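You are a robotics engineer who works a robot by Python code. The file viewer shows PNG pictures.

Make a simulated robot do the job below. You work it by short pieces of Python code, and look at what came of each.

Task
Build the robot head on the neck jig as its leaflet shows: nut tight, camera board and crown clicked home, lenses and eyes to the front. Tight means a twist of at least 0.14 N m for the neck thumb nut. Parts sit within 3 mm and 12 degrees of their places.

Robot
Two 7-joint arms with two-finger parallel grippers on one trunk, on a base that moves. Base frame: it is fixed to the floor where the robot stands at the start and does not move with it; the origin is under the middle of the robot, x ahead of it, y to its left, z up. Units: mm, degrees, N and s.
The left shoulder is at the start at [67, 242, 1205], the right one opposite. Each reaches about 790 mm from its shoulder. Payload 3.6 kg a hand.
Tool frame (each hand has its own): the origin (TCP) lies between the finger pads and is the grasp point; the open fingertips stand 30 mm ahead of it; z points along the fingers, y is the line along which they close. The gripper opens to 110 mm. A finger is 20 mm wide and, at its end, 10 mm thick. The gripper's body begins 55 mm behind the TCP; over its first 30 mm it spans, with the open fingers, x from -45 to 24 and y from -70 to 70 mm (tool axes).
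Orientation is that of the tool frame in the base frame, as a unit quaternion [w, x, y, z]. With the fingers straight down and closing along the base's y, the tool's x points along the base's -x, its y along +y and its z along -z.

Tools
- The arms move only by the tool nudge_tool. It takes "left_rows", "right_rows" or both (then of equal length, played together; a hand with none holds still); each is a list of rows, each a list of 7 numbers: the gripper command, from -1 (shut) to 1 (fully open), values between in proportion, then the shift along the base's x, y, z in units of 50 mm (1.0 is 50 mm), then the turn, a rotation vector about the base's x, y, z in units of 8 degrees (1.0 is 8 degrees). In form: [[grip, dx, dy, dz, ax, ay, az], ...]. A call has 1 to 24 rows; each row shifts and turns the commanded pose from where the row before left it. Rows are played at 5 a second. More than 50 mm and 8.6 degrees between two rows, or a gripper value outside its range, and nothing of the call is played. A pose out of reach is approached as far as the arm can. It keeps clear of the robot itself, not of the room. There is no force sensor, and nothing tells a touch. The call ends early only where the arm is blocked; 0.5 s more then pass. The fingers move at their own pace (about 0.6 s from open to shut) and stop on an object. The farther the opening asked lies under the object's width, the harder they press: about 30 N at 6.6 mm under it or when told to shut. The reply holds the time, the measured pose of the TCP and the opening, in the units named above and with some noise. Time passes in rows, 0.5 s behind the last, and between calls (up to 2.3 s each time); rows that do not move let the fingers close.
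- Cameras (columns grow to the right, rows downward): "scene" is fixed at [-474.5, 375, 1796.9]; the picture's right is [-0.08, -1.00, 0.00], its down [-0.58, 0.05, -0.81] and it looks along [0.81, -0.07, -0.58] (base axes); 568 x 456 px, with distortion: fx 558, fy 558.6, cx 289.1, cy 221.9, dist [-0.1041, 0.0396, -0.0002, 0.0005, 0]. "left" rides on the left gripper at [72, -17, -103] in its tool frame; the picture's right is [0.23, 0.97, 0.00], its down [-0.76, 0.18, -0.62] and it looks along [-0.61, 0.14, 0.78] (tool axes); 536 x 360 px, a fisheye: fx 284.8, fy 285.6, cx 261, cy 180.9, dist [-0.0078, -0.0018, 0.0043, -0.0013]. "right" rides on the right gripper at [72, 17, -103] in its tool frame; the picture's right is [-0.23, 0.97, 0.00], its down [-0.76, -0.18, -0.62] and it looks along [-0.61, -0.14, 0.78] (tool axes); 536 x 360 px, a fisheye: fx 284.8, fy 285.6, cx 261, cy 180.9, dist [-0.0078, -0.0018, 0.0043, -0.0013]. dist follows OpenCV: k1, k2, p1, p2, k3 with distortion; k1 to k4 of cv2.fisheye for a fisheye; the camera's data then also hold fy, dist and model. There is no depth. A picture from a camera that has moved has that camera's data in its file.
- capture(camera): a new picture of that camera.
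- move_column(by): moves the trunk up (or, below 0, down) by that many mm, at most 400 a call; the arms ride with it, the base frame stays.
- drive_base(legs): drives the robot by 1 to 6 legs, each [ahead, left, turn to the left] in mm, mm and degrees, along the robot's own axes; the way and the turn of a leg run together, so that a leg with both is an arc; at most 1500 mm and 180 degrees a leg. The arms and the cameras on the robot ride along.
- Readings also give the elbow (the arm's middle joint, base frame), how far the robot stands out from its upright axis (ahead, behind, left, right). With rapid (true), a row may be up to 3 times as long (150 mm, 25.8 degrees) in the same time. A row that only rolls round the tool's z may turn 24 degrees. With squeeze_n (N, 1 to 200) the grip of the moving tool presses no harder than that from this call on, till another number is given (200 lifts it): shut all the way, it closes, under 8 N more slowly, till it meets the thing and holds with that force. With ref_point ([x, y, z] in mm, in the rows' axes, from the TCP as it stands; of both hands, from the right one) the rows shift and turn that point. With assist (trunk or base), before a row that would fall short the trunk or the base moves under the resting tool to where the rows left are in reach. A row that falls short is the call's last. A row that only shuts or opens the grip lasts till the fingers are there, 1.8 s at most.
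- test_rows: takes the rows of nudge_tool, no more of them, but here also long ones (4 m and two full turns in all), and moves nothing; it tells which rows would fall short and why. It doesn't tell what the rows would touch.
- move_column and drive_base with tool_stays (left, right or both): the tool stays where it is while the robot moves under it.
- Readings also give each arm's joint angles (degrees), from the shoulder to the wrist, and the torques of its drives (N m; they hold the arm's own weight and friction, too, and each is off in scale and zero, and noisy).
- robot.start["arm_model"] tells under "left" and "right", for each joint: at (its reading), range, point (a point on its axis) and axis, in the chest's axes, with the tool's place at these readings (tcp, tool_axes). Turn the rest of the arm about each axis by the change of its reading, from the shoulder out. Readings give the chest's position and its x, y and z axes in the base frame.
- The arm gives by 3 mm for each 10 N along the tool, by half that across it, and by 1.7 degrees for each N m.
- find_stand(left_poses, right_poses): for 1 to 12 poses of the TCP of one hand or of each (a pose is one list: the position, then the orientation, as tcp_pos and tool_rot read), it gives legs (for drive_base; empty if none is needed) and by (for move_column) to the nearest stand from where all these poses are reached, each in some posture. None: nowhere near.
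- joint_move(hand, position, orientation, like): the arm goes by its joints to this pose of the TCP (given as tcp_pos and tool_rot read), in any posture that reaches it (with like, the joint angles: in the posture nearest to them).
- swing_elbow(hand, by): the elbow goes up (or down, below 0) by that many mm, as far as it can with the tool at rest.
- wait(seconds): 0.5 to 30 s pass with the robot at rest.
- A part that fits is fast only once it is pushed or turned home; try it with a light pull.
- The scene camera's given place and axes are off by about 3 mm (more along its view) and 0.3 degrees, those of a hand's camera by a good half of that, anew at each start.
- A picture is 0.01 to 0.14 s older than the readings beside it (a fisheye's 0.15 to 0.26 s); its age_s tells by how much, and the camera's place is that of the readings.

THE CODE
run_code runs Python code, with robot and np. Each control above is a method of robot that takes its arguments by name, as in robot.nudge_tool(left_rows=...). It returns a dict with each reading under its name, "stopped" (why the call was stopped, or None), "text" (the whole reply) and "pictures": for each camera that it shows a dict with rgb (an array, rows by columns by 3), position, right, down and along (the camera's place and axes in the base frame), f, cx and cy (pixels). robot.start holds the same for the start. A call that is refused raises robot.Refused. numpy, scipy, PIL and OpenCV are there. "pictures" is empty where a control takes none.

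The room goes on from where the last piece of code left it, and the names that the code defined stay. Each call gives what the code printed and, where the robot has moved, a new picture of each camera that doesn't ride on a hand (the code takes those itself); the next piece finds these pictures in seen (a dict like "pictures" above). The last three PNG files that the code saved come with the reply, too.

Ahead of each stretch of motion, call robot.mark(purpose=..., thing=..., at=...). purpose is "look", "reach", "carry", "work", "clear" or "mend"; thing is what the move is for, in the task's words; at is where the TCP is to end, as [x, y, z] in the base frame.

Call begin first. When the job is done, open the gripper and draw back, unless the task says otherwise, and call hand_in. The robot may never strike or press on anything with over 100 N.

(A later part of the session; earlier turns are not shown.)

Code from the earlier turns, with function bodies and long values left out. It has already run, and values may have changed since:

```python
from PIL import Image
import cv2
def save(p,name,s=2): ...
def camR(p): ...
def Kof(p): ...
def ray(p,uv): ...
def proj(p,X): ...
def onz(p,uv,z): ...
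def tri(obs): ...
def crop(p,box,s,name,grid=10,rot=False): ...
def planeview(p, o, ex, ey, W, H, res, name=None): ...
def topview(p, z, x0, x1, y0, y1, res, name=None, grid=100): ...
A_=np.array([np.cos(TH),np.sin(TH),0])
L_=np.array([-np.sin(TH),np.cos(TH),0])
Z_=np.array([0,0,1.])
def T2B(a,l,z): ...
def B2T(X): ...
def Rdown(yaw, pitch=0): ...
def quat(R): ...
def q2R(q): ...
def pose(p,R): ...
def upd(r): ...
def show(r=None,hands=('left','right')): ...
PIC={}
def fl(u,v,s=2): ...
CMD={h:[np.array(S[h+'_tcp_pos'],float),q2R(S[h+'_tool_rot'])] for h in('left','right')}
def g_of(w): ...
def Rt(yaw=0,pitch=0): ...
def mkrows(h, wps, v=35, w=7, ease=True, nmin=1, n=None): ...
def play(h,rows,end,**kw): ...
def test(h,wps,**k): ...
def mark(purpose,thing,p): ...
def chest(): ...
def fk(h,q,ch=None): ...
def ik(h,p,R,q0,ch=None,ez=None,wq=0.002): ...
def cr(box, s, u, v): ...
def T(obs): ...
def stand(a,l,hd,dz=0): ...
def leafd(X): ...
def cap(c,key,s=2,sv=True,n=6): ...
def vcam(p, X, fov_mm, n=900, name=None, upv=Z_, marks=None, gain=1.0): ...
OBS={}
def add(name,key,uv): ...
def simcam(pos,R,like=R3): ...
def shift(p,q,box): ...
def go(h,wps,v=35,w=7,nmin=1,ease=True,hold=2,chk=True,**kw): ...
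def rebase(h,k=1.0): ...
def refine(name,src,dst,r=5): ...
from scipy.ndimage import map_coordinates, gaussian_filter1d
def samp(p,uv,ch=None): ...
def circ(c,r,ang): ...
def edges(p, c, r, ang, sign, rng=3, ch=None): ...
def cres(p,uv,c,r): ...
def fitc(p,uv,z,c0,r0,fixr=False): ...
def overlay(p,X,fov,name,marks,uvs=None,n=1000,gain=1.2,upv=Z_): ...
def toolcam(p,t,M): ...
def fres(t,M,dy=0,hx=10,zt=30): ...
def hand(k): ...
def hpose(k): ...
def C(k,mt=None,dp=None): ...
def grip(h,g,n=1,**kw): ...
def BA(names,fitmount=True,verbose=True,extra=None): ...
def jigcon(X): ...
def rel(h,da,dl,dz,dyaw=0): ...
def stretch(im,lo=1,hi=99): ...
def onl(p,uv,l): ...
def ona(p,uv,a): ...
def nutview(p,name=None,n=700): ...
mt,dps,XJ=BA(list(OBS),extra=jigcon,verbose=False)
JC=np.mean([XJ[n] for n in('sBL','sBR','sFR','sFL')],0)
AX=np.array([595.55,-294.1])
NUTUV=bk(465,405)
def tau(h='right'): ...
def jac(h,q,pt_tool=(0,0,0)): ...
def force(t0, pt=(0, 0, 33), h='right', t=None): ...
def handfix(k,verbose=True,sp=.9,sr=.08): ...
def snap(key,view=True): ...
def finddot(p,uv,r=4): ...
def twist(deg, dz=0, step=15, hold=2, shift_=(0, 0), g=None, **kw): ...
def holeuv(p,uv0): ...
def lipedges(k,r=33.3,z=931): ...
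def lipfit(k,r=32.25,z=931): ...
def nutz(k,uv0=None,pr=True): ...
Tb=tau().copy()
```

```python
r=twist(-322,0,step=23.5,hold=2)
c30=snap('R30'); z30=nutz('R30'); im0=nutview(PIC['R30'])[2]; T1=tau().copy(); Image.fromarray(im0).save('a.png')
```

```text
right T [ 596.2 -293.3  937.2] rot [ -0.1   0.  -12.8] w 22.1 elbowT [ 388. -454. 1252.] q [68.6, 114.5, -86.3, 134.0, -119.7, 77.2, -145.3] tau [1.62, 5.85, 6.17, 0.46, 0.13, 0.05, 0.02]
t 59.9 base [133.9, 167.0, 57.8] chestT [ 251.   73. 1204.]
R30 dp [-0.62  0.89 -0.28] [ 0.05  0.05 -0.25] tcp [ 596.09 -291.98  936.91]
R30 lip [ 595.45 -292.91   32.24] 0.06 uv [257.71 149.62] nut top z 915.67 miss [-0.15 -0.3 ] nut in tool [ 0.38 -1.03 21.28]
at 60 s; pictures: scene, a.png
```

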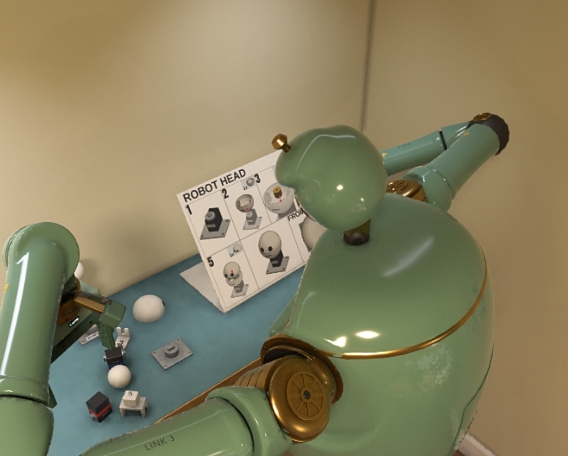

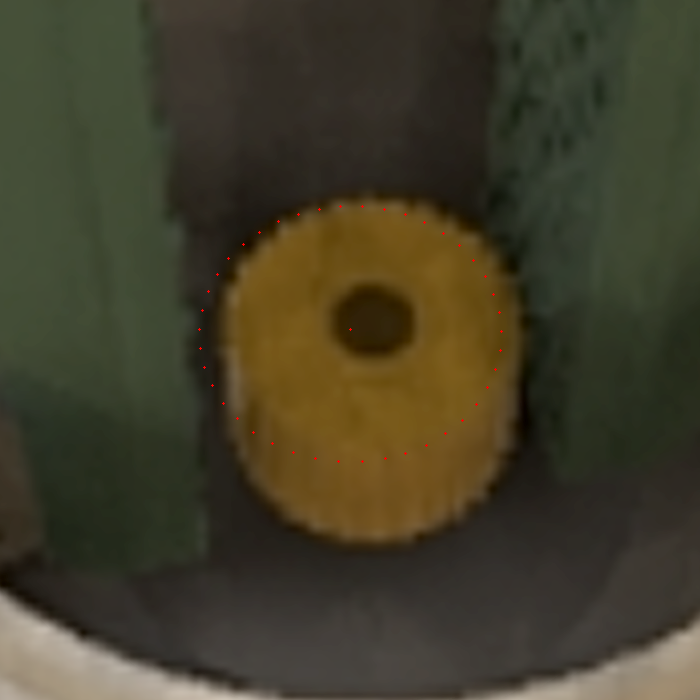

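```python
def nutz2(k,pr=True):
    p=PIC[k]; c=C(k)
    for n in ('sBL','sBR','sFL','sFR'):
        if k in OBS[n]:
            u=finddot(p,OBS[n][k]); 
            if u is not None: OBS[n][k]=u
    for n in ('cFL','cFR','cBL','cBR'): OBS[n].pop(k,None)
    handfix(k,False,sp=1.5,sr=.08); c=C(k)
    uv=holeuv(p,NUTUV); d=B2T(ray(c,uv))[0]; o=B2T(c['position']); s=((AX-o[:2])@d[:2])/(d[:2]@d[:2]); X=o+s*d
    if pr: print(k,[n for n in OBS if k in OBS[n]],'tcp',B2T(c['tcp']),'cmd',B2T(p['cmd'][0]),'nut z',round(X[2],2),'miss',X[:2]-AX)
    return X[2]
for k in ('R22','R23','R24','R25','R26','R27','R28','R29','R30'): nutz2(k)
ims=[stretch(planeview(C(k),T2B(AX[0]+14,AX[1]+14,914.7),-L_,-A_,28,28,28/450)) for k in ('R24','R26','R29','R30')]
Image.fromarray(np.hstack(ims)).save('a.png')
```

```text
R22 ['sFR', 'sFL'] tcp [ 596.04 -293.72  940.84] cmd [ 597.2  -293.68  940.5 ] nut z 917.99 miss [-0.02 -0.06]
R23 ['sFR', 'sFL'] tcp [ 596.6  -293.93  938.19] cmd [ 597.7  -293.68  938.  ] nut z 916.39 miss [-0.03 -0.08]
R24 ['sFR', 'sFL'] tcp [ 596.63 -293.92  937.23] cmd [ 598.1  -293.48  935.  ] nut z 915.23 miss [-0.02 -0.07]
R25 ['sBL', 'sFL'] tcp [ 594.65 -295.39  936.04] cmd [ 596.6  -294.35  934.7 ] nut z 915.86 miss [-0.22  0.25]
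R26 ['sFR', 'sFL'] tcp [ 596.06 -294.21  935.84] cmd [ 597.96 -292.98  934.  ] nut z 914.01 miss [ 0.11 -0.48]
R27 ['sFR', 'sFL'] tcp [ 596.27 -293.5   935.54] cmd [ 597.96 -292.98  937.2 ] nut z 914.3 miss [-0.05  0.22]
R28 ['sFR', 'sFL'] tcp [ 596.21 -294.85  938.28] cmd [ 597.96 -292.98  937.2 ] nut z 915.16 miss [ 0.06 -0.28]
R29 ['sFR', 'sFL'] tcp [ 595.49 -293.86  936.99] cmd [ 597.41 -292.23  937.2 ] nut z 914.17 miss [-0.01  0.06]
R30 ['sFR', 'sFL'] tcp [ 596.08 -291.96  936.91] cmd [ 597.41 -292.23  937.2 ] nut z 914.6 miss [0.32 0.62]
at 60 s; pictures: a.png
```

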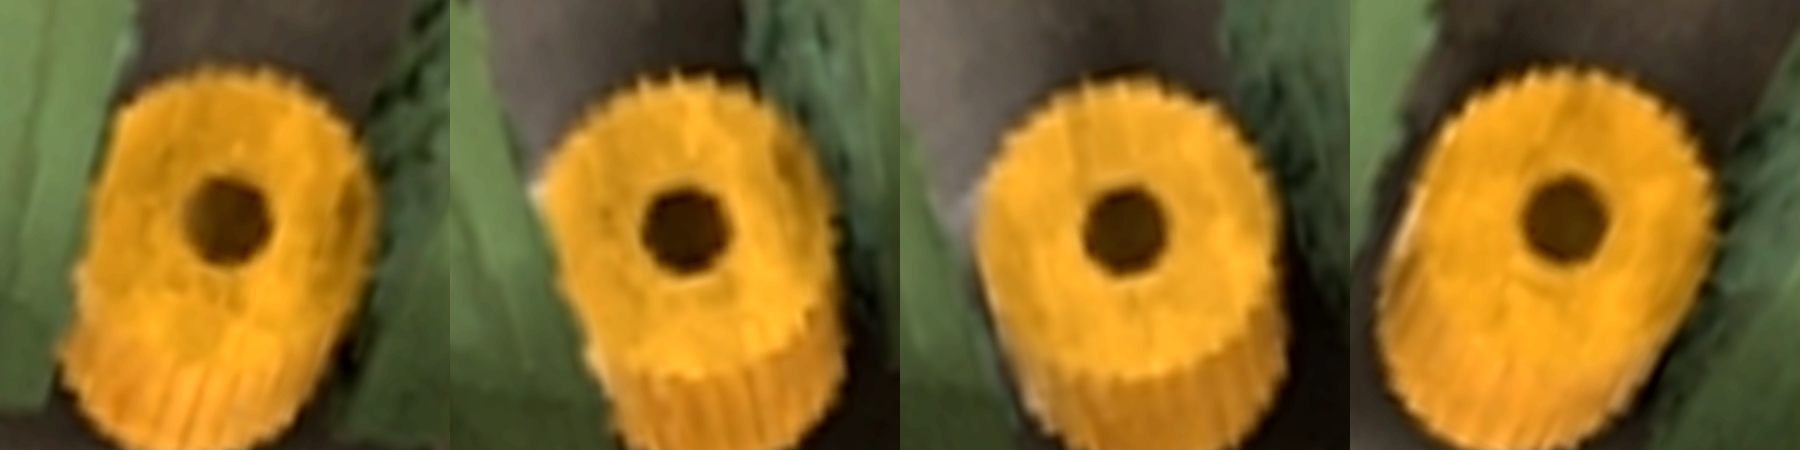

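```python
def closeon(shift_,sq=12):
    rows=[[-1]+list(map(float,T2B(*shift_)/50))+[0,0,0],[-1,0,0,0,0,0,0]]
    r=play('right',rows,(CMD['right'][0]+T2B(*shift_),CMD['right'][1],-1),squeeze_n=sq); show(r,('right',)); return r
r=closeon((-0.5,-1.7,0))
r=twist(350,-1.1,step=20,shift_=(0.5,1.7))
if r: c31=snap('R31'); nutz('R31'); nutz2('R31'); nutview(PIC['R31'],'a.png'); print(force(np.array([0.75,-5.04,6.2,1.8,0,-0.03,-0.03])))
```

```text
right T [ 597.3 -294.   937.4] rot [ -0.1  -0.1 -12.8] w 18.6 elbowT [ 389. -448. 1255.] q [68.6, 114.9, -86.5, 134.0, -119.5, 76.9, -145.5] tau [1.05, 7.11, 5.58, 1.57, 0.27, 0.36, -0.05]
t 60.5 base [133.9, 167.0, 57.9] chestT [ 251.   73. 1203.]
right T [ 596.1 -293.7  936.3] rot [-0.1 -0.1 -3.2] w 18.1 elbowT [ 346. -431. 1078.] q [136.7, 127.1, -128.3, 133.9, -155.2, 126.9, 172.6] tau [1.02, -7.03, 6.4, 3.24, 0.25, -0.35, -0.09]
t 64.7 base [133.9, 166.9, 57.8] chestT [ 251.   73. 1203.]
R31 dp [-0.15 -0.15 -0.24] [-0.01 -0.01  0.04] tcp [ 595.62 -294.15  936.11]
R31 lip [ 594.74 -293.92   32.1 ] 0.06 uv [259.92 148.52] nut top z 915.05 miss [-0.1  -0.32] nut in tool [ 0.91  0.24 21.03]
R31 ['sFR', 'sFL'] tcp [ 595.64 -294.17  936.04] cmd [ 597.41 -292.23  936.1 ] nut z 913.71 miss [-0.11 -0.38]
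(array([-2.15, -2.96, -1.26]), array([0.36, 0.43, 1.05]), array([ 0.85,  1.37,  0.17, -0.74,  0.02,  0.02,  0.06]))
at 65 s; pictures: scene, a.png
```

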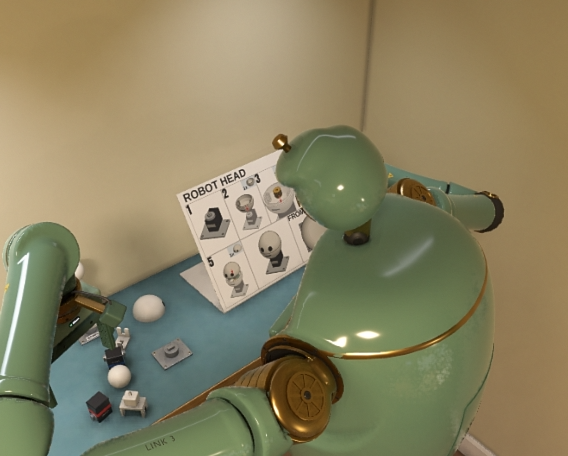

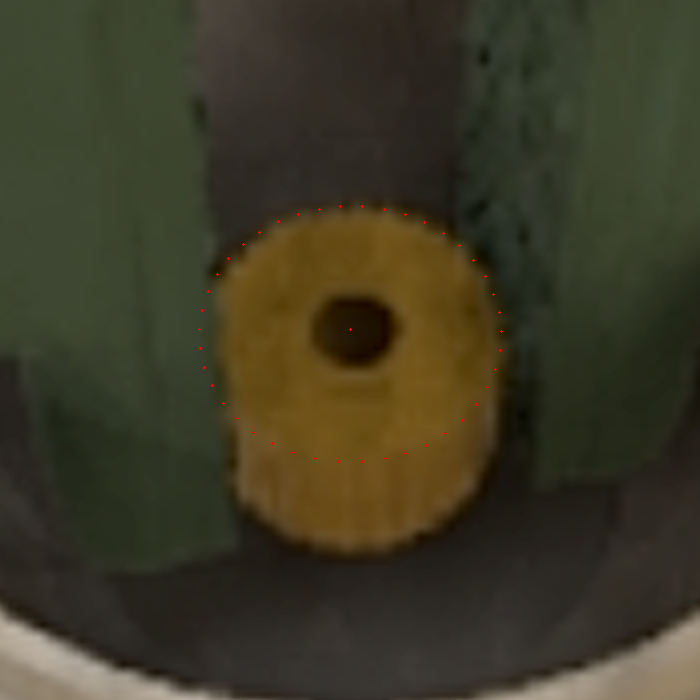

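```python
K=[31]
def meas():
    K[0]+=1; k='R%d'%K[0]; snap(k); nutz(k); nutz2(k); return k
r=grip('right',g_of(22.6),squeeze_n=200); ka=meas()
r=twist(-350,0,step=23.5,hold=2,shift_=(-0.5,-1.7)); kb=meas()
Image.fromarray(np.hstack([nutview(PIC[k])[2] for k in (ka,kb)])).save('a.png')
```

```text
right T [ 597.9 -293.3  936.5] rot [-0.1  0.  -2.8] w 22.3 elbowT [ 350. -432. 1078.] q [136.6, 127.1, -128.4, 134.0, -155.1, 126.8, 172.4] tau [0.64, -7.44, 6.53, 2.35, 0.12, -0.02, -0.11]
t 65.4 base [133.9, 167.0, 57.9] chestT [ 251.   73. 1203.]
R32 dp [-1.49  0.38  0.19] [-0.01  0.02 -0.02] tcp [ 595.42 -292.81  936.43]
R32 lip [ 595.07 -293.57   32.18] 0.05 uv [258.25 149.4 ] nut top z 914.95 miss [-0.11 -0.36] nut in tool [ 0.3  -0.73 21.5 ]
R32 ['sFR', 'sFL'] tcp [ 595.33 -292.78  936.64] cmd [ 597.41 -292.23  936.1 ] nut z 914.02 miss [0. 0.]
right T [ 596.4 -294.2  935.4] rot [  0.2  -0.1 -13.1] w 22.3 elbowT [ 387. -449. 1249.] q [69.7, 114.8, -87.6, 133.8, -119.8, 77.1, -145.6] tau [1.72, 5.58, 5.72, 0.56, -0.04, 0.06, -0.02]
t 69.0 base [133.9, 167.0, 57.9] chestT [ 251.   73. 1203.]
R33 dp [-0.97 -0.48 -0.22] [-0.02 -0.    0.04] tcp [ 595.63 -294.76  935.3 ]
R33 lip [ 595.25 -293.99   31.95] 0.05 uv [261.25 148.85] nut top z 914.03 miss [-0.06 -0.12] nut in tool [ 0.55  0.63 21.17]
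R33 ['sFR', 'sFL'] tcp [ 595.62 -294.77  935.28] cmd [ 596.91 -293.93  936.1 ] nut z 913.59 miss [-0.07 -0.16]
at 69 s; pictures: scene, a.png
```

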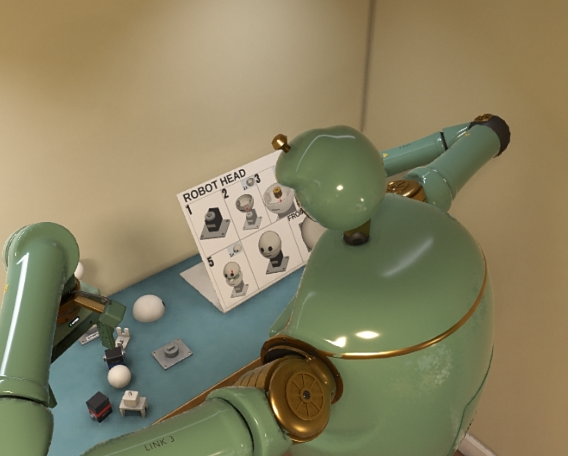

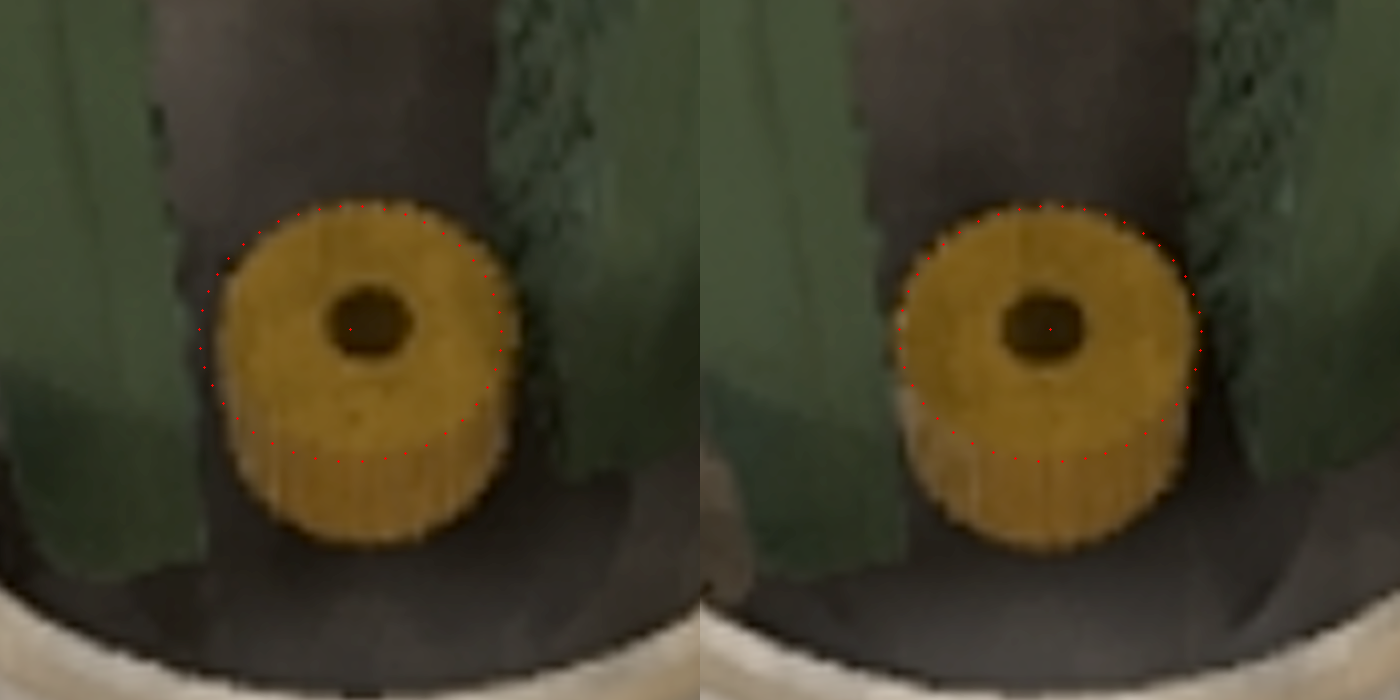

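```python
def nuttop(k,frame='world',n=300):
    p=PIC[k]; c=C(k); uv=holeuv(p,NUTUV if k not in('R18',) else proj(c,T2B(587.1,4,861.3))[0]); X=onz(c,uv,c['tcp'][2]-22 if k!='R18' else 861.3)[0]
    if frame=='world': ex_,ey_=-L_,-A_
    else: ex_,ey_=-c['R'][:,1],c['R'][:,0]
    im=planeview(c,X-11*ex_-11*ey_,ex_,ey_,22.001,22.001,22/n).astype(float)
    g=im[...,0]+im[...,1]; yy,xx=np.mgrid[:n,:n]; rr=np.hypot(xx-n/2,yy-n/2)*22/n; m=((rr>3.6)&(rr<8.6)).astype(np.float32)
    lo=cv2.GaussianBlur(g*m,(0,0),22)/np.maximum(cv2.GaussianBlur(m,(0,0),22),1e-3)
    return (g/lo-1)*m
ks=['R19','R20','R21','R24','R25','R26','R29','R30','R31','R32','R33']
ims=[np.clip(128+nuttop(k,'tool')*2000,0,255).astype(np.uint8).copy() for k in ks]
for k,i in zip(ks,ims): cv2.putText(i,k,(5,20),0,.6,255,1)
ims.append(ims[0]*0)
Image.fromarray(np.vstack([np.hstack(ims[i:i+4]) for i in (0,4,8)])).save('a.png')
```

```text
at 69 s; pictures: a.png
```

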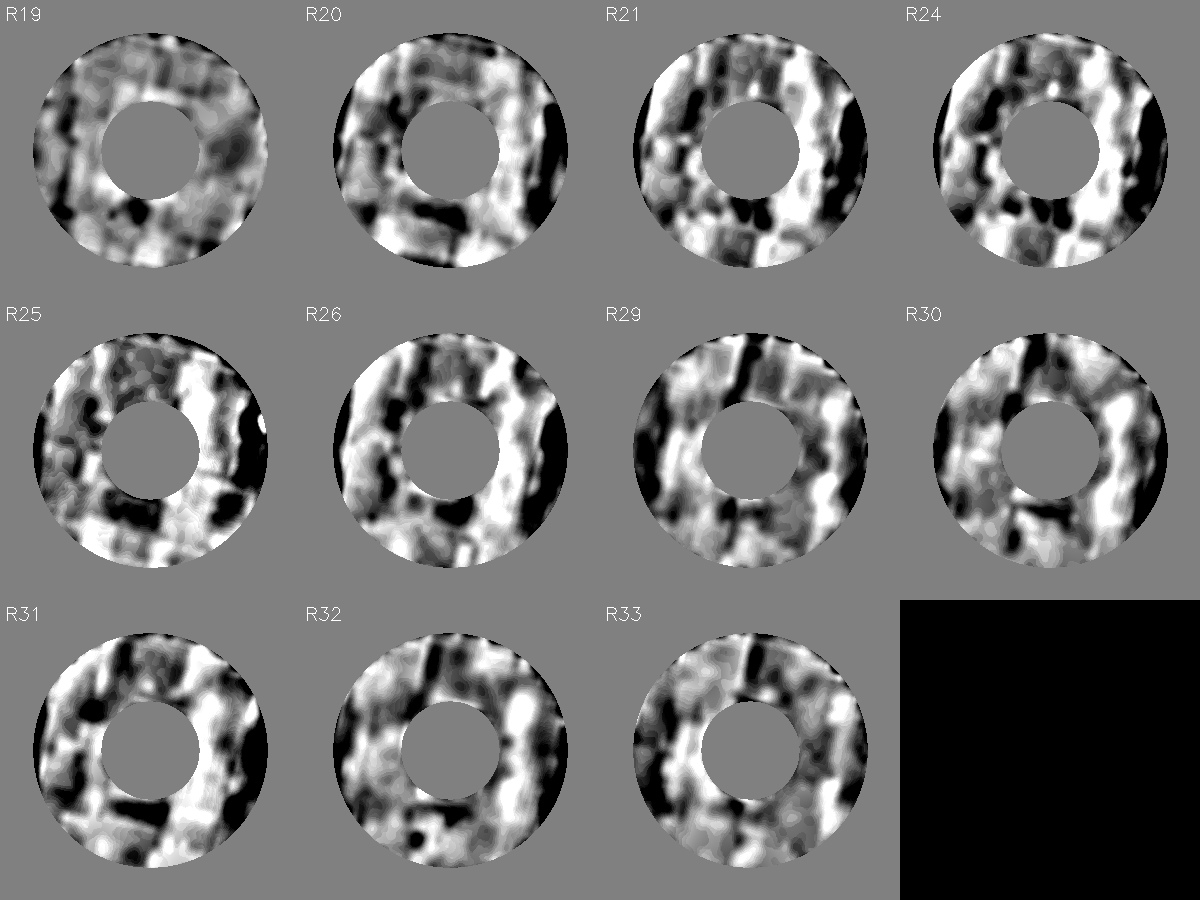

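```python
def knurl(k,frame='tool'):
    p=PIC[k]; c=C(k); uv=holeuv(p,NUTUV); X=onz(c,uv,c['tcp'][2]-22)[0]
    xa=c['R'][:,0]; a0=np.degrees(np.arctan2(xa[1],xa[0])); th=np.arange(-35,60,.25); zs=np.arange(2.5,11,.25)
    a=np.radians(a0+th); P=X+9.4*np.stack([np.cos(a),np.sin(a),0*a],-1)[None]-zs[:,None,None]*Z_
    v=samp(p,proj(c,P.reshape(-1,3)).reshape(len(zs),len(th),2),[1,1,0]); pr=v.mean(0); pr=pr/gaussian_filter1d(pr,24)-1
    Ns=np.arange(20,61); F=np.array([(pr*np.hanning(len(pr))*np.exp(-1j*N*np.radians(th))).sum() for N in Ns])/np.hanning(len(pr)).sum()
    return Ns,F,v/gaussian_filter1d(v,24,axis=1)
r=closeon((0,0.4,0)); upd(robot.wait(seconds=0.5)); ka=meas()
r=twist(4.5,0,hold=2); kb=meas()
ims=[]
for k in ('R21','R24','R25','R26','R31',ka,kb):
    Ns,F,v=knurl(k); i=np.abs(F).argmax(); print(k,Ns[i],round(abs(F[i]),4),[round(np.degrees(np.angle(F[N-20]))/N,2) for N in (36,40,42)])
    ims.append(cv2.resize(np.clip(128+(v-1)*1500,0,255).astype(np.uint8),None,fx=3,fy=3))
Image.fromarray(np.vstack(ims)).save('a.png')
```

```text
right T [ 596.3 -294.1  935.3] rot [  0.3  -0.1 -13.1] w 18.2 elbowT [ 387. -449. 1249.] q [69.7, 114.9, -87.7, 133.8, -119.7, 76.8, -145.7] tau [0.65, 7.39, 5.12, 0.27, 0.01, 0.3, -0.11]
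t 69.8 base [133.9, 167.0, 57.9] chestT [ 252.   74. 1202.]
R34 dp [-0.71  0.13  0.49] [-0.01  0.01  0.01] tcp [ 595.85 -293.95  935.87]
R34 lip [ 595.79 -294.     32.32] 0.04 uv [259.97 149.22] nut top z 914.1 miss [-0.06 -0.13] nut in tool [ 0.05 -0.14 21.86]
R34 ['sFR', 'sFL'] tcp [ 595.78 -293.91  936.1 ] cmd [ 596.91 -293.53  936.1 ] nut z 914.4 miss [0.03 0.05]
right T [ 596.3 -294.2  935.3] rot [  0.2  -0.2 -17.4] w 18.2 elbowT [ 387. -452. 1250.] q [70.0, 114.9, -87.9, 133.8, -119.7, 76.9, -141.3] tau [0.82, 7.12, 5.15, 0.45, -0.08, 0.33, -0.01]
t 71.1 base [133.9, 167.0, 57.9] chestT [ 252.   74. 1202.]
R35 dp [-0.14  0.24  0.26] [-0.   -0.    0.02] tcp [ 595.94 -294.02  935.1 ]
R35 lip [ 595.39 -293.76   32.07] 0.04 uv [259.99 149.22] nut top z 914.19 miss [-0.08 -0.13] nut in tool [ 0.65  0.02 20.87]
R35 ['sFR', 'sFL'] tcp [ 595.91 -293.99  935.21] cmd [ 596.91 -293.53  936.1 ] nut z 913.79 miss [0.04 0.06]
R21 29 0.0125 [np.float64(-4.13), np.float64(-4.0), np.float64(-1.26)]
R24 32 0.014 [np.float64(-3.61), np.float64(-3.21), np.float64(-1.15)]
R25 32 0.0179 [np.float64(-3.18), np.float64(-3.74), np.float64(-0.03)]
R26 31 0.0121 [np.float64(-4.97), np.float64(-4.27), np.float64(-4.02)]
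R31 26 0.0141 [np.float64(1.54), np.float64(0.17), np.float64(-0.14)]
R34 26 0.0134 [np.float64(-1.92), np.float64(-3.09), np.float64(4.24)]
R35 26 0.0114 [np.float64(-2.18), np.float64(-3.38), np.float64(-3.75)]
at 71 s; pictures: scene, a.png
```

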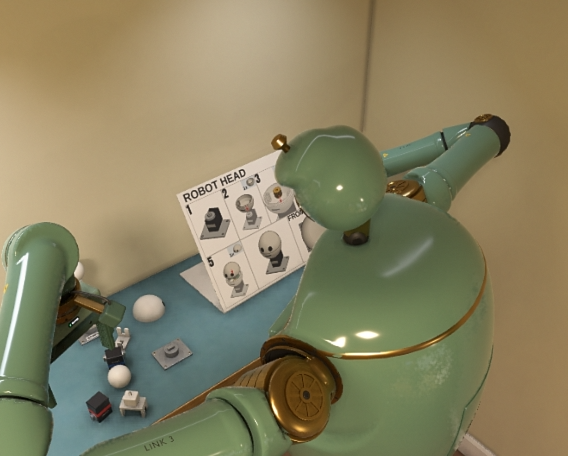

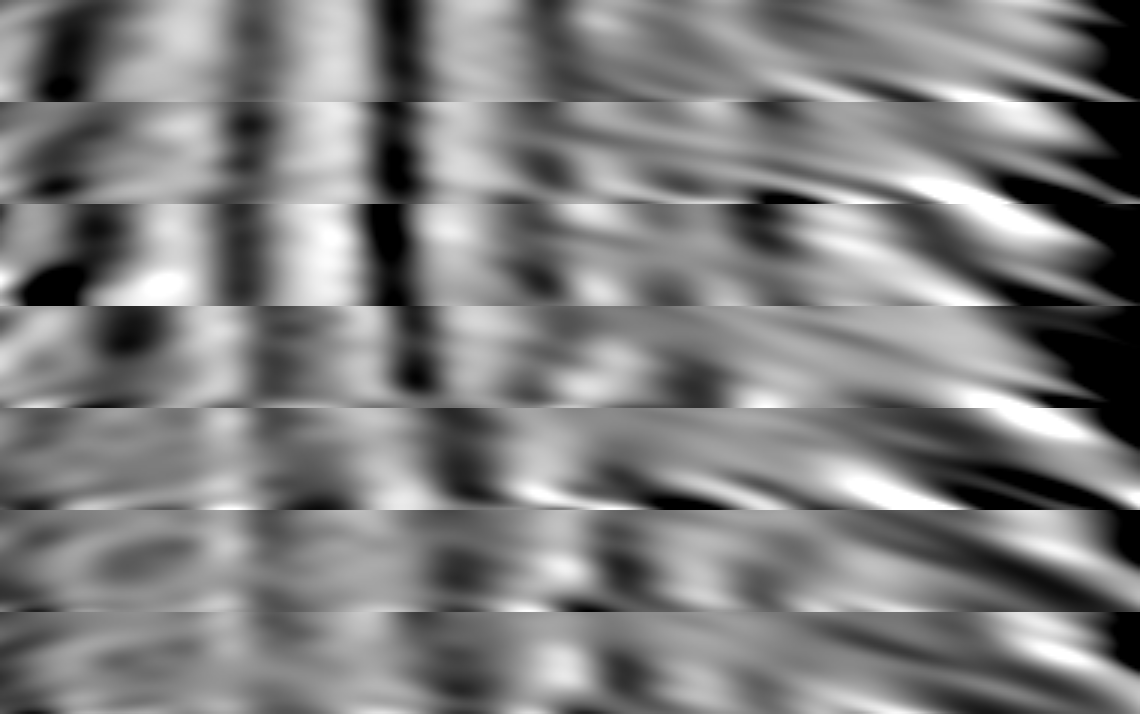

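```python
def kn_img(ks):
    Image.fromarray(np.vstack([cv2.resize(np.clip(128+(knurl(k)[2]-1)*1500,0,255).astype(np.uint8),None,fx=3,fy=3) for k in ks])).save('a.png')
ks=[kb]
r=twist(340,-0.9,step=23,shift_=(0.5,0.5)); ks.append(meas()); kn_img(ks)
```

```text
right T [ 593.8 -293.9  933.5] rot [-0.1  0.1  2. ] w 17.7 elbowT [ 349. -439. 1100.] q [129.9, 124.5, -125.4, 133.9, -148.5, 119.2, 173.5] tau [1.44, -6.26, 6.3, 2.2, -0.1, -0.75, -0.01]
t 74.6 base [133.9, 166.9, 57.8] chestT [ 251.   74. 1201.]
R36 dp [ 0.14 -0.24 -0.48] [-0.01 -0.01  0.06] tcp [ 594.04 -294.28  933.98]
R36 lip [ 594.73 -294.38   31.89] 0.05 uv [260.73 152.13] nut top z 913.53 miss [0.01 0.06] nut in tool [-0.72 -0.13 20.31]
R36 ['sFR', 'sFL'] tcp [ 594.09 -294.29  933.8 ] cmd [ 597.41 -293.03  935.2 ] nut z 912.4 miss [-0.07 -0.37]
at 75 s; pictures: scene, a.png
```

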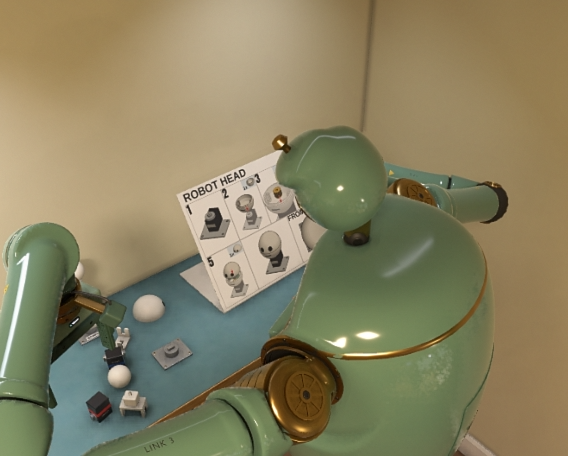

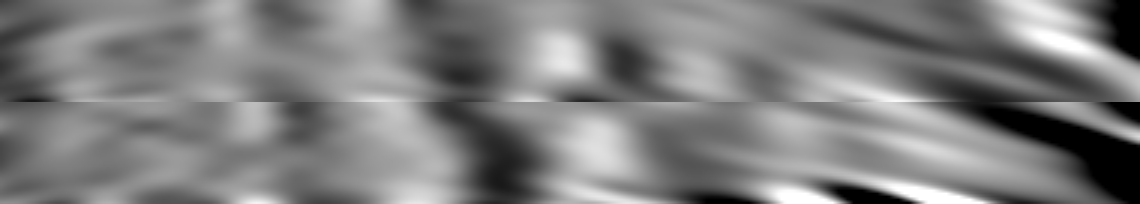

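```python
cap('right','Rtmp',n=30,sv=False); PIC['R36']['rgb']=PIC['Rtmp']['rgb']
Image.fromarray(np.hstack([stretch(nutview(PIC[k])[2]) for k in ('R35','R36')])).save('a.png')
overlay(C('R36'),T2B(*JC[:2],910),100,'b.png',[circ((*JC[:2],926.5),38.3,np.arange(0,360,3.)),circ((*JC[:2],896.5),9.5,np.arange(100,260,10.)),circ((*JC[:2],896.5),17.5,np.arange(100,260,10.))],gain=1.8);
```

```text
at 75 s; pictures: a.png, b.png
```

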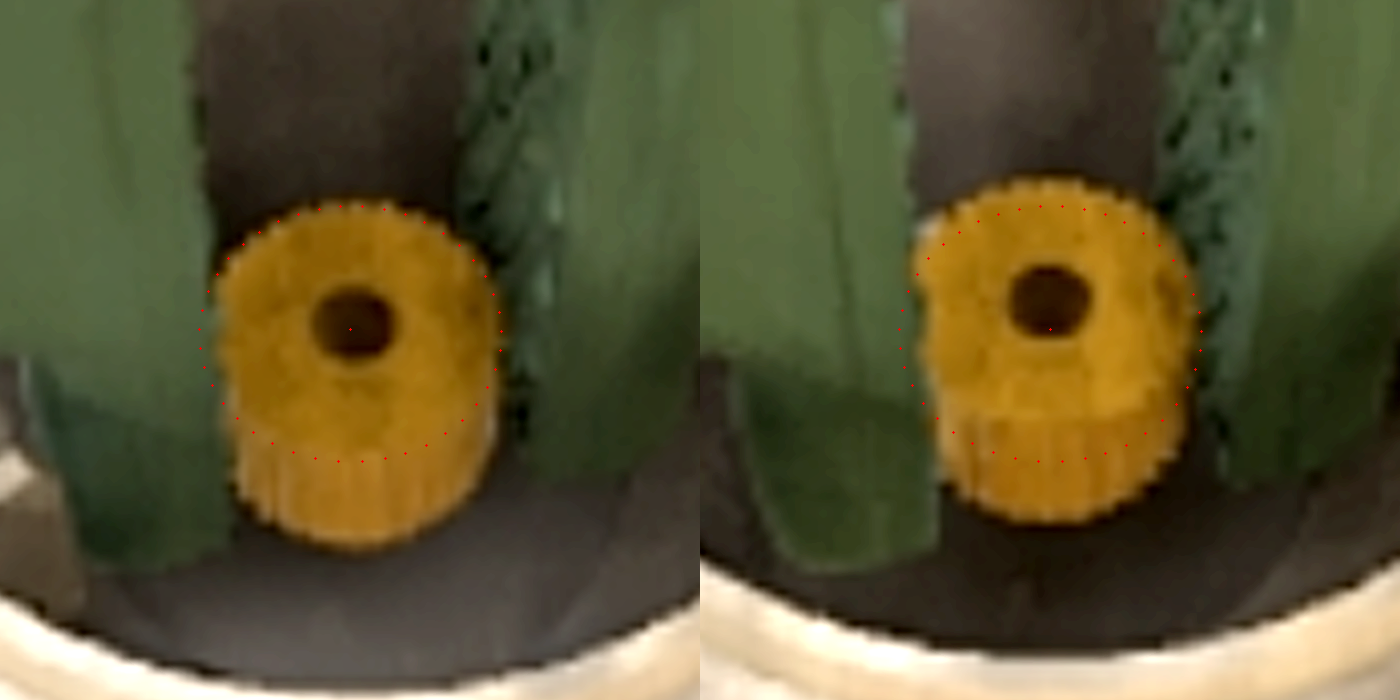

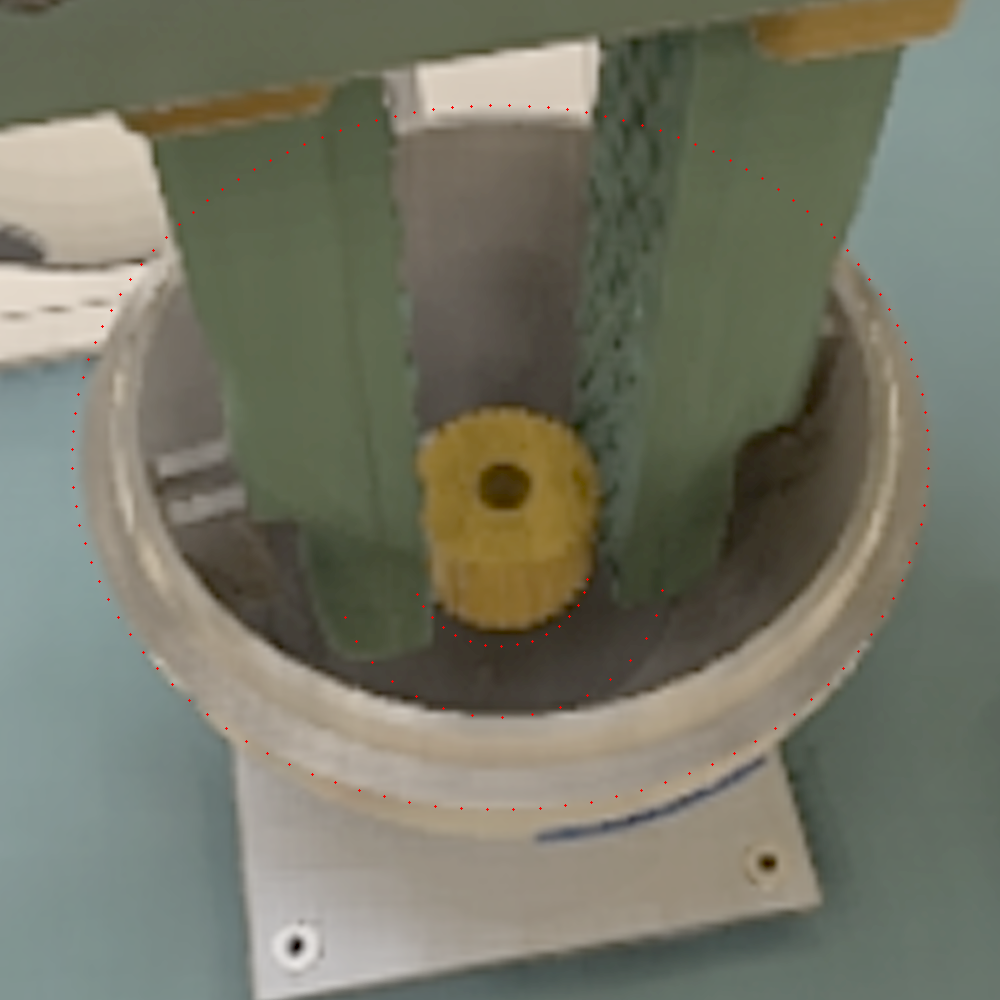

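```python
def cycle(dz=-0.9,sh=(0.6,0.7),deg=360):
    r=grip('right',g_of(22.6),squeeze_n=200)
    r=twist(-360,0,step=23.5,hold=1,shift_=(-sh[0],-sh[1]))
    if r is None or r['stopped']: return None
    k=meas(); c=C(k); uv=holeuv(PIC[k],NUTUV); X=B2T(onz(c,uv,NZ[0]))[0]; d=X[:2]-B2T(c['tcp'])[:2]; d=np.clip(0.5*(d+(AX-B2T(c['tcp'])[:2])),-1.5,1.5); print('centre by',d)
    closeon((d[0]*.7,d[1]*.7,0))
    r=twist(deg,dz*deg/360,step=23,shift_=(sh[0]-d[0]*.5,sh[1]-d[1]*.5))
    if r is None or r['stopped']: return None
    k2=meas(); NZ[0]+=dz*deg/360; return k,k2
NZ=[912.7]
ks=cycle(); kn_img(ks); Image.fromarray(np.hstack([stretch(nutview(PIC[k])[2]) for k in ks])).save('b.png')
```

```text
right T [ 596.8 -294.3  934.6] rot [0.1 0.2 2.4] w 23.0 elbowT [ 347. -441. 1105.] q [129.9, 124.3, -125.4, 133.8, -148.3, 119.0, 173.3] tau [0.7, -6.47, 5.8, 1.87, 0.17, -0.16, -0.08]
t 75.2 base [133.9, 167.0, 57.9] chestT [ 251.   74. 1201.]
right T [ 594.3 -295.4  933.6] rot [-0.3 -0.   2.8] w 22.7 elbowT [ 387. -451. 1254.] q [68.0, 115.1, -86.6, 134.0, -119.4, 76.1, -161.0] tau [0.47, 6.13, 5.77, 0.04, -0.45, -0.27, -0.06]
t 79.1 base [133.9, 166.9, 57.8] chestT [ 251.   74. 1202.]
R37 dp [-0.26 -0.37  0.63] [ 0.09 -0.01 -0.39] tcp [ 593.72 -295.67  935.27]
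R37 lip [ 595.23 -294.97   32.13] 0.08 uv [263.79 151.35] nut top z 913.33 miss [0.1  0.62] nut in tool [-1.5   0.71 21.92]
R37 ['sBL', 'sFR', 'sFL'] tcp [ 593.67 -295.68  935.41] cmd [ 596.81 -293.73  935.2 ] nut z 913.13 miss [-0.05 -0.28]
centre by [1.5  1.41]
right T [ 595.7 -293.3  934.7] rot [-0.   0.3  3.1] w 17.9 elbowT [ 392. -447. 1253.] q [67.9, 114.6, -86.5, 133.8, -119.4, 76.2, -161.0] tau [0.77, 7.94, 5.87, -0.72, -0.63, 0.01, -0.07]
t 79.7 base [133.9, 167.0, 57.9] chestT [ 251.   74. 1202.]
right T [ 596.2 -293.5  933.7] rot [0.  0.1 2. ] w 17.9 elbowT [ 346. -442. 1099.] q [130.7, 124.8, -126.4, 133.7, -149.1, 119.2, 173.2] tau [0.4, -5.49, 5.3, 1.53, -0.22, -0.26, -0.02]
t 83.5 base [133.9, 166.9, 57.8] chestT [ 250.   73. 1202.]
R38 dp [-0.54 -0.7  -1.02] [-0.03 -0.02  0.09] tcp [ 594.93 -294.27  932.82]
R38 lip [ 594.9  -294.13   31.94] 0.05 uv [260.54 151.27] nut top z 912.8 miss [-0.02 -0.11] nut in tool [ 0.01  0.12 19.9 ]
R38 ['sFR', 'sFL'] tcp [ 595.   -294.3   932.53] cmd [ 597.71 -292.75  934.3 ] nut z 911.76 miss [-0.05 -0.28]
at 83 s; pictures: scene, a.png, b.png
```

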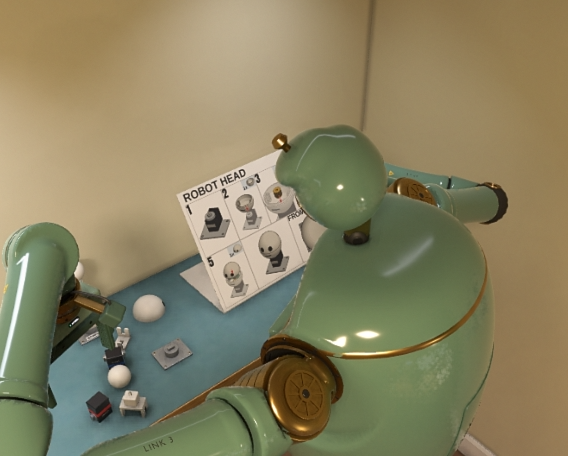

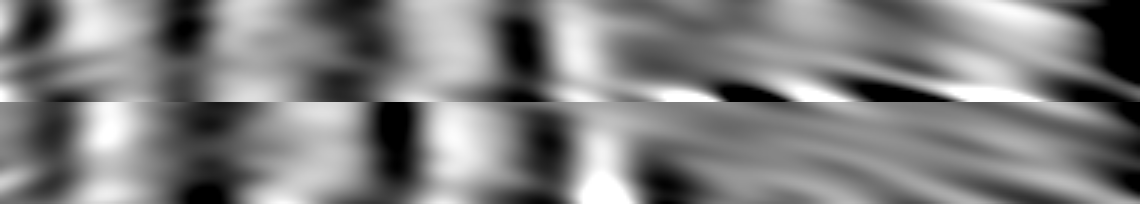

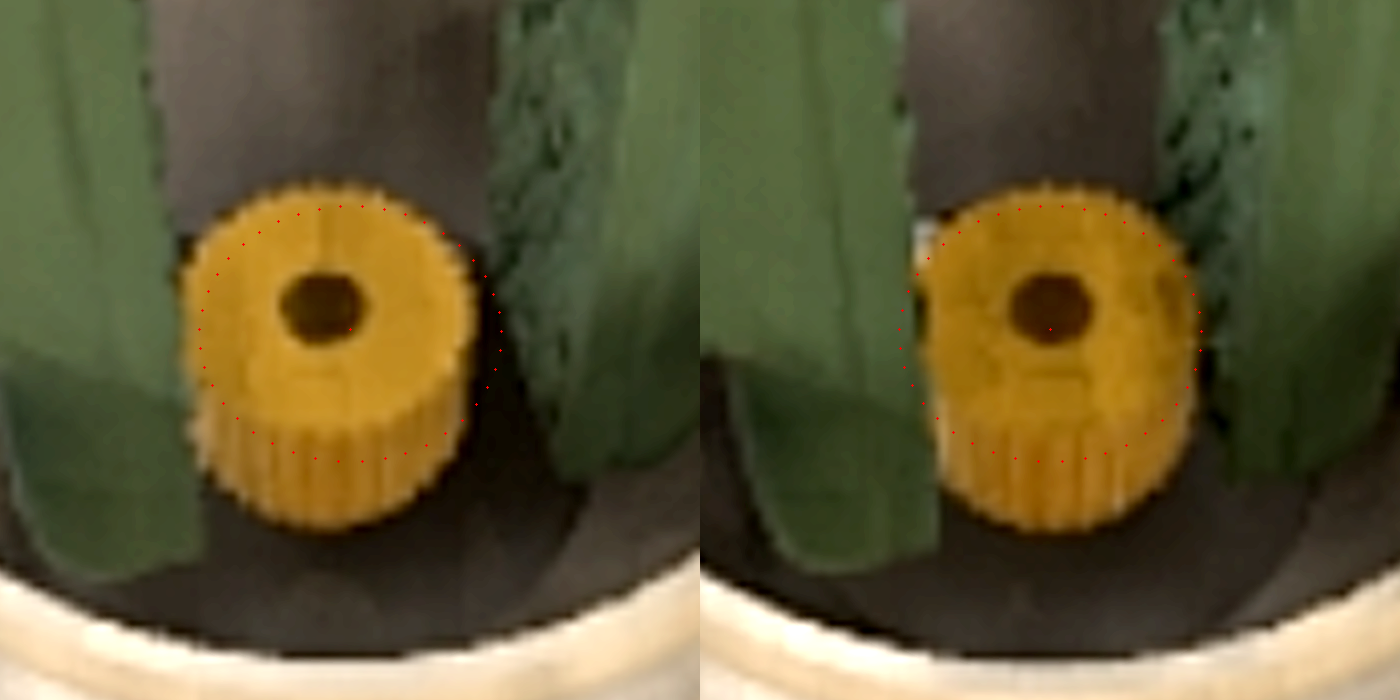

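```python
NZ=[912.0]
ks=cycle(dz=-0.7,sh=(-0.2,0.0)); kn_img(ks); Image.fromarray(np.hstack([stretch(nutview(PIC[k])[2]) for k in ks])).save('b.png')
```

```text
right T [ 596.3 -293.5  934. ] rot [0.  0.1 2. ] w 22.0 elbowT [ 346. -442. 1099.] q [130.7, 124.7, -126.3, 133.7, -149.1, 119.2, 173.2] tau [-0.12, -5.45, 5.49, 1.85, -0.1, -0.21, -0.04]
t 84.0 base [133.9, 167.0, 57.8] chestT [ 250.   74. 1202.]
right T [ 596.5 -293.7  934.2] rot [0.1 0.2 2.5] w 22.0 elbowT [ 386. -452. 1251.] q [68.7, 114.8, -86.9, 133.8, -119.5, 76.7, -161.0] tau [0.64, 7.45, 5.3, -0.33, -0.56, -0.01, -0.12]
t 87.7 base [133.9, 167.0, 57.9] chestT [ 252.   74. 1201.]
R39 dp [-1.07  0.05 -0.16] [ 0.04  0.04 -0.19] tcp [ 594.8  -293.4   933.98]
R39 lip [ 595.61 -293.67   32.15] 0.07 uv [260.41 151.26] nut top z 912.53 miss [0.01 0.06] nut in tool [-0.89 -0.33 21.45]
R39 ['sFR', 'sFL'] tcp [ 594.76 -293.4   934.02] cmd [ 597.91 -292.75  934.3 ] nut z 912.49 miss [0.09 0.48]
centre by [ 0.98 -0.49]
right T [ 596.7 -293.5  933.3] rot [ 0.1 -0.   2.7] w 17.6 elbowT [ 386. -452. 1251.] q [68.7, 114.8, -87.1, 133.8, -119.5, 76.2, -161.0] tau [0.44, 7.24, 5.13, -0.35, -0.49, 0.0, -0.04]
t 88.7 base [133.9, 167.0, 57.8] chestT [ 252.   74. 1201.]
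right T [ 589.3 -293.3  935.8] rot [-0.3  2.1  3.6] w 17.1 elbowT [ 351. -441. 1103.] q [130.1, 123.7, -126.1, 133.3, -148.8, 121.2, 171.1] tau [5.97, -8.06, 9.59, -0.47, -2.51, -3.8, 0.6]
t 92.5 base [133.7, 167.0, 57.8] chestT [ 249.   74. 1202.]
R40 dp [-0.41 -1.59 -0.13] [-0.04 -0.03  0.12] tcp [ 588.72 -295.22  935.3 ]
R40 lip [ 595.38 -295.37   32.13] 0.08 uv [258.22 151.5 ] nut top z 903.36 miss [-0.51 -2.54] nut in tool [-7.82 -0.44 31.66]
R40 ['sFR', 'sFL'] tcp [ 588.73 -295.26  935.27] cmd [ 597.91 -292.85  933.6 ] nut z 903.49 miss [-0.76 -3.82]
at 93 s; pictures: scene, a.png, b.png
```

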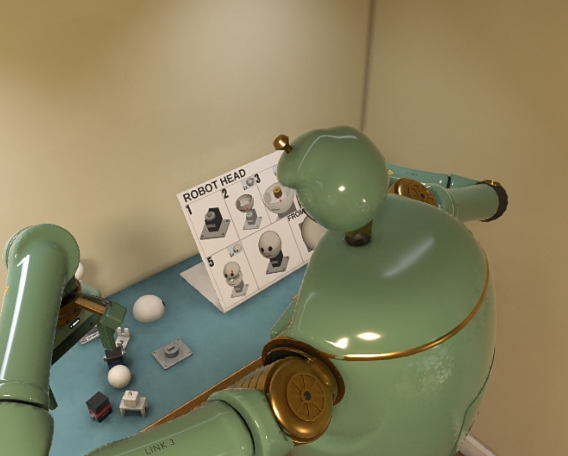

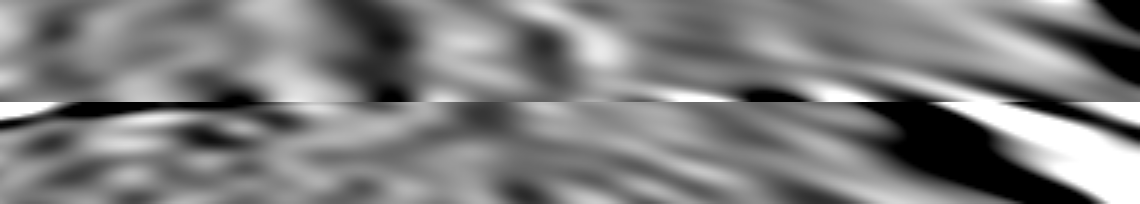

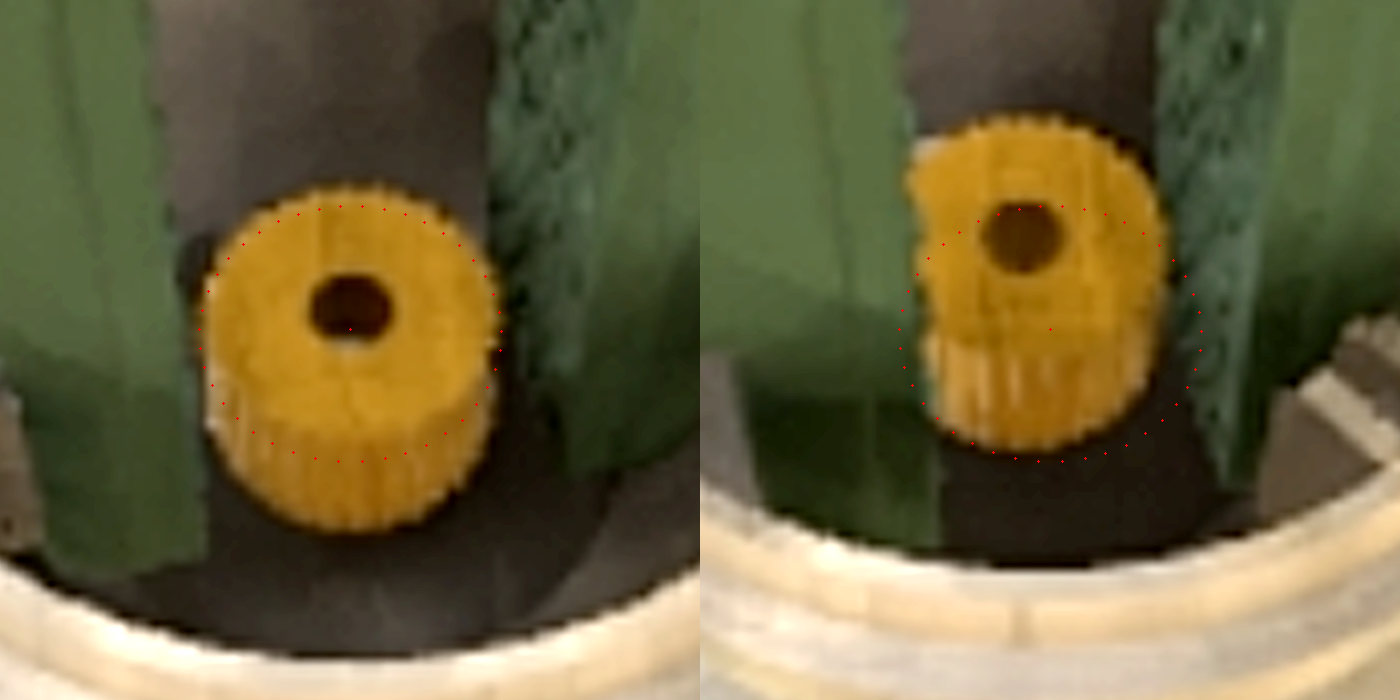

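```python
print(r['text'] if r else None)
cap('right','Rtmp',n=20,sv=False); PIC['R40']['rgb']=PIC['Rtmp']['rgb']
mk=[circ((*JC[:2],926.5),38.3,np.arange(0,360,3.)),circ((*JC[:2],931),32.15,np.arange(0,360,3.))]+[T2B(JC[0],JC[1]+s,926.7) for s in np.r_[np.arange(-33,-24),np.arange(24,33)]]+[T2B(*XJ[n]) for n in XJ]
bw40,_=overlay(C('R40'),T2B(*JC[:2],910),110,'a.png',mk,gain=1.6);
overlay(C('R39'),T2B(*JC[:2],910),110,'b.png',mk,gain=1.6);
overlay(C('R38'),T2B(*JC[:2],910),110,'c.png',mk,gain=1.6);
print(force(np.array([-0.12,-5.45,5.49,1.85,-0.1,-0.21,-0.04]),pt=(0,0,20)))
```

```text
t: 74.6
left_tcp_pos: [68.6, 634.7, 1184.2]
left_tool_rot: [0.0, -0.483, 0.875, 0.0]
left_grip_width: 110.2
left_joint angles: [138.6, 67.1, -101.8, 120.6, 164.9, -131.4, 103.2]
left_joint torques: [9.65, -3.18, 5.38, -3.82, 0.1, -0.05, -0.18]
left_elbow: [-206.2, 595.7, 1291.3]
right_tcp_pos: [653.5, 109.0, 933.5]
right_tool_rot: [-0.001, -0.324, 0.946, -0.001]
right_grip_width: 17.7
right_joint angles: [129.9, 124.5, -125.4, 133.9, -148.5, 119.2, 173.5]
right_joint torques: [1.44, -6.26, 6.3, 2.2, -0.1, -0.75, -0.01]
right_elbow: [540.2, -152.0, 1100.2]
right joints allow a turn about the tool's z of: [10.0, -360.0]
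trunk travel left (down, up): [-314.0, 449.0]
robot x, y, heading: [133.9, 166.9, 57.8]
stands out: [417.0, 322.0, 587.0, 580.0]
chest position: [160.0, 206.4, 1201.2]
chest axes: [[0.5276, 0.8388, -0.1341], [-0.8465, 0.5324, -0.0002], [0.0712, 0.1136, 0.991]]
(array([-19.94,  -0.24,   1.14]), array([0.34, 0.44, 1.04]), array([-0.97, -0.95,  0.09,  0.68, -0.01, -0.02, -0.64]))
at 93 s; pictures: a.png, b.png, c.png
```

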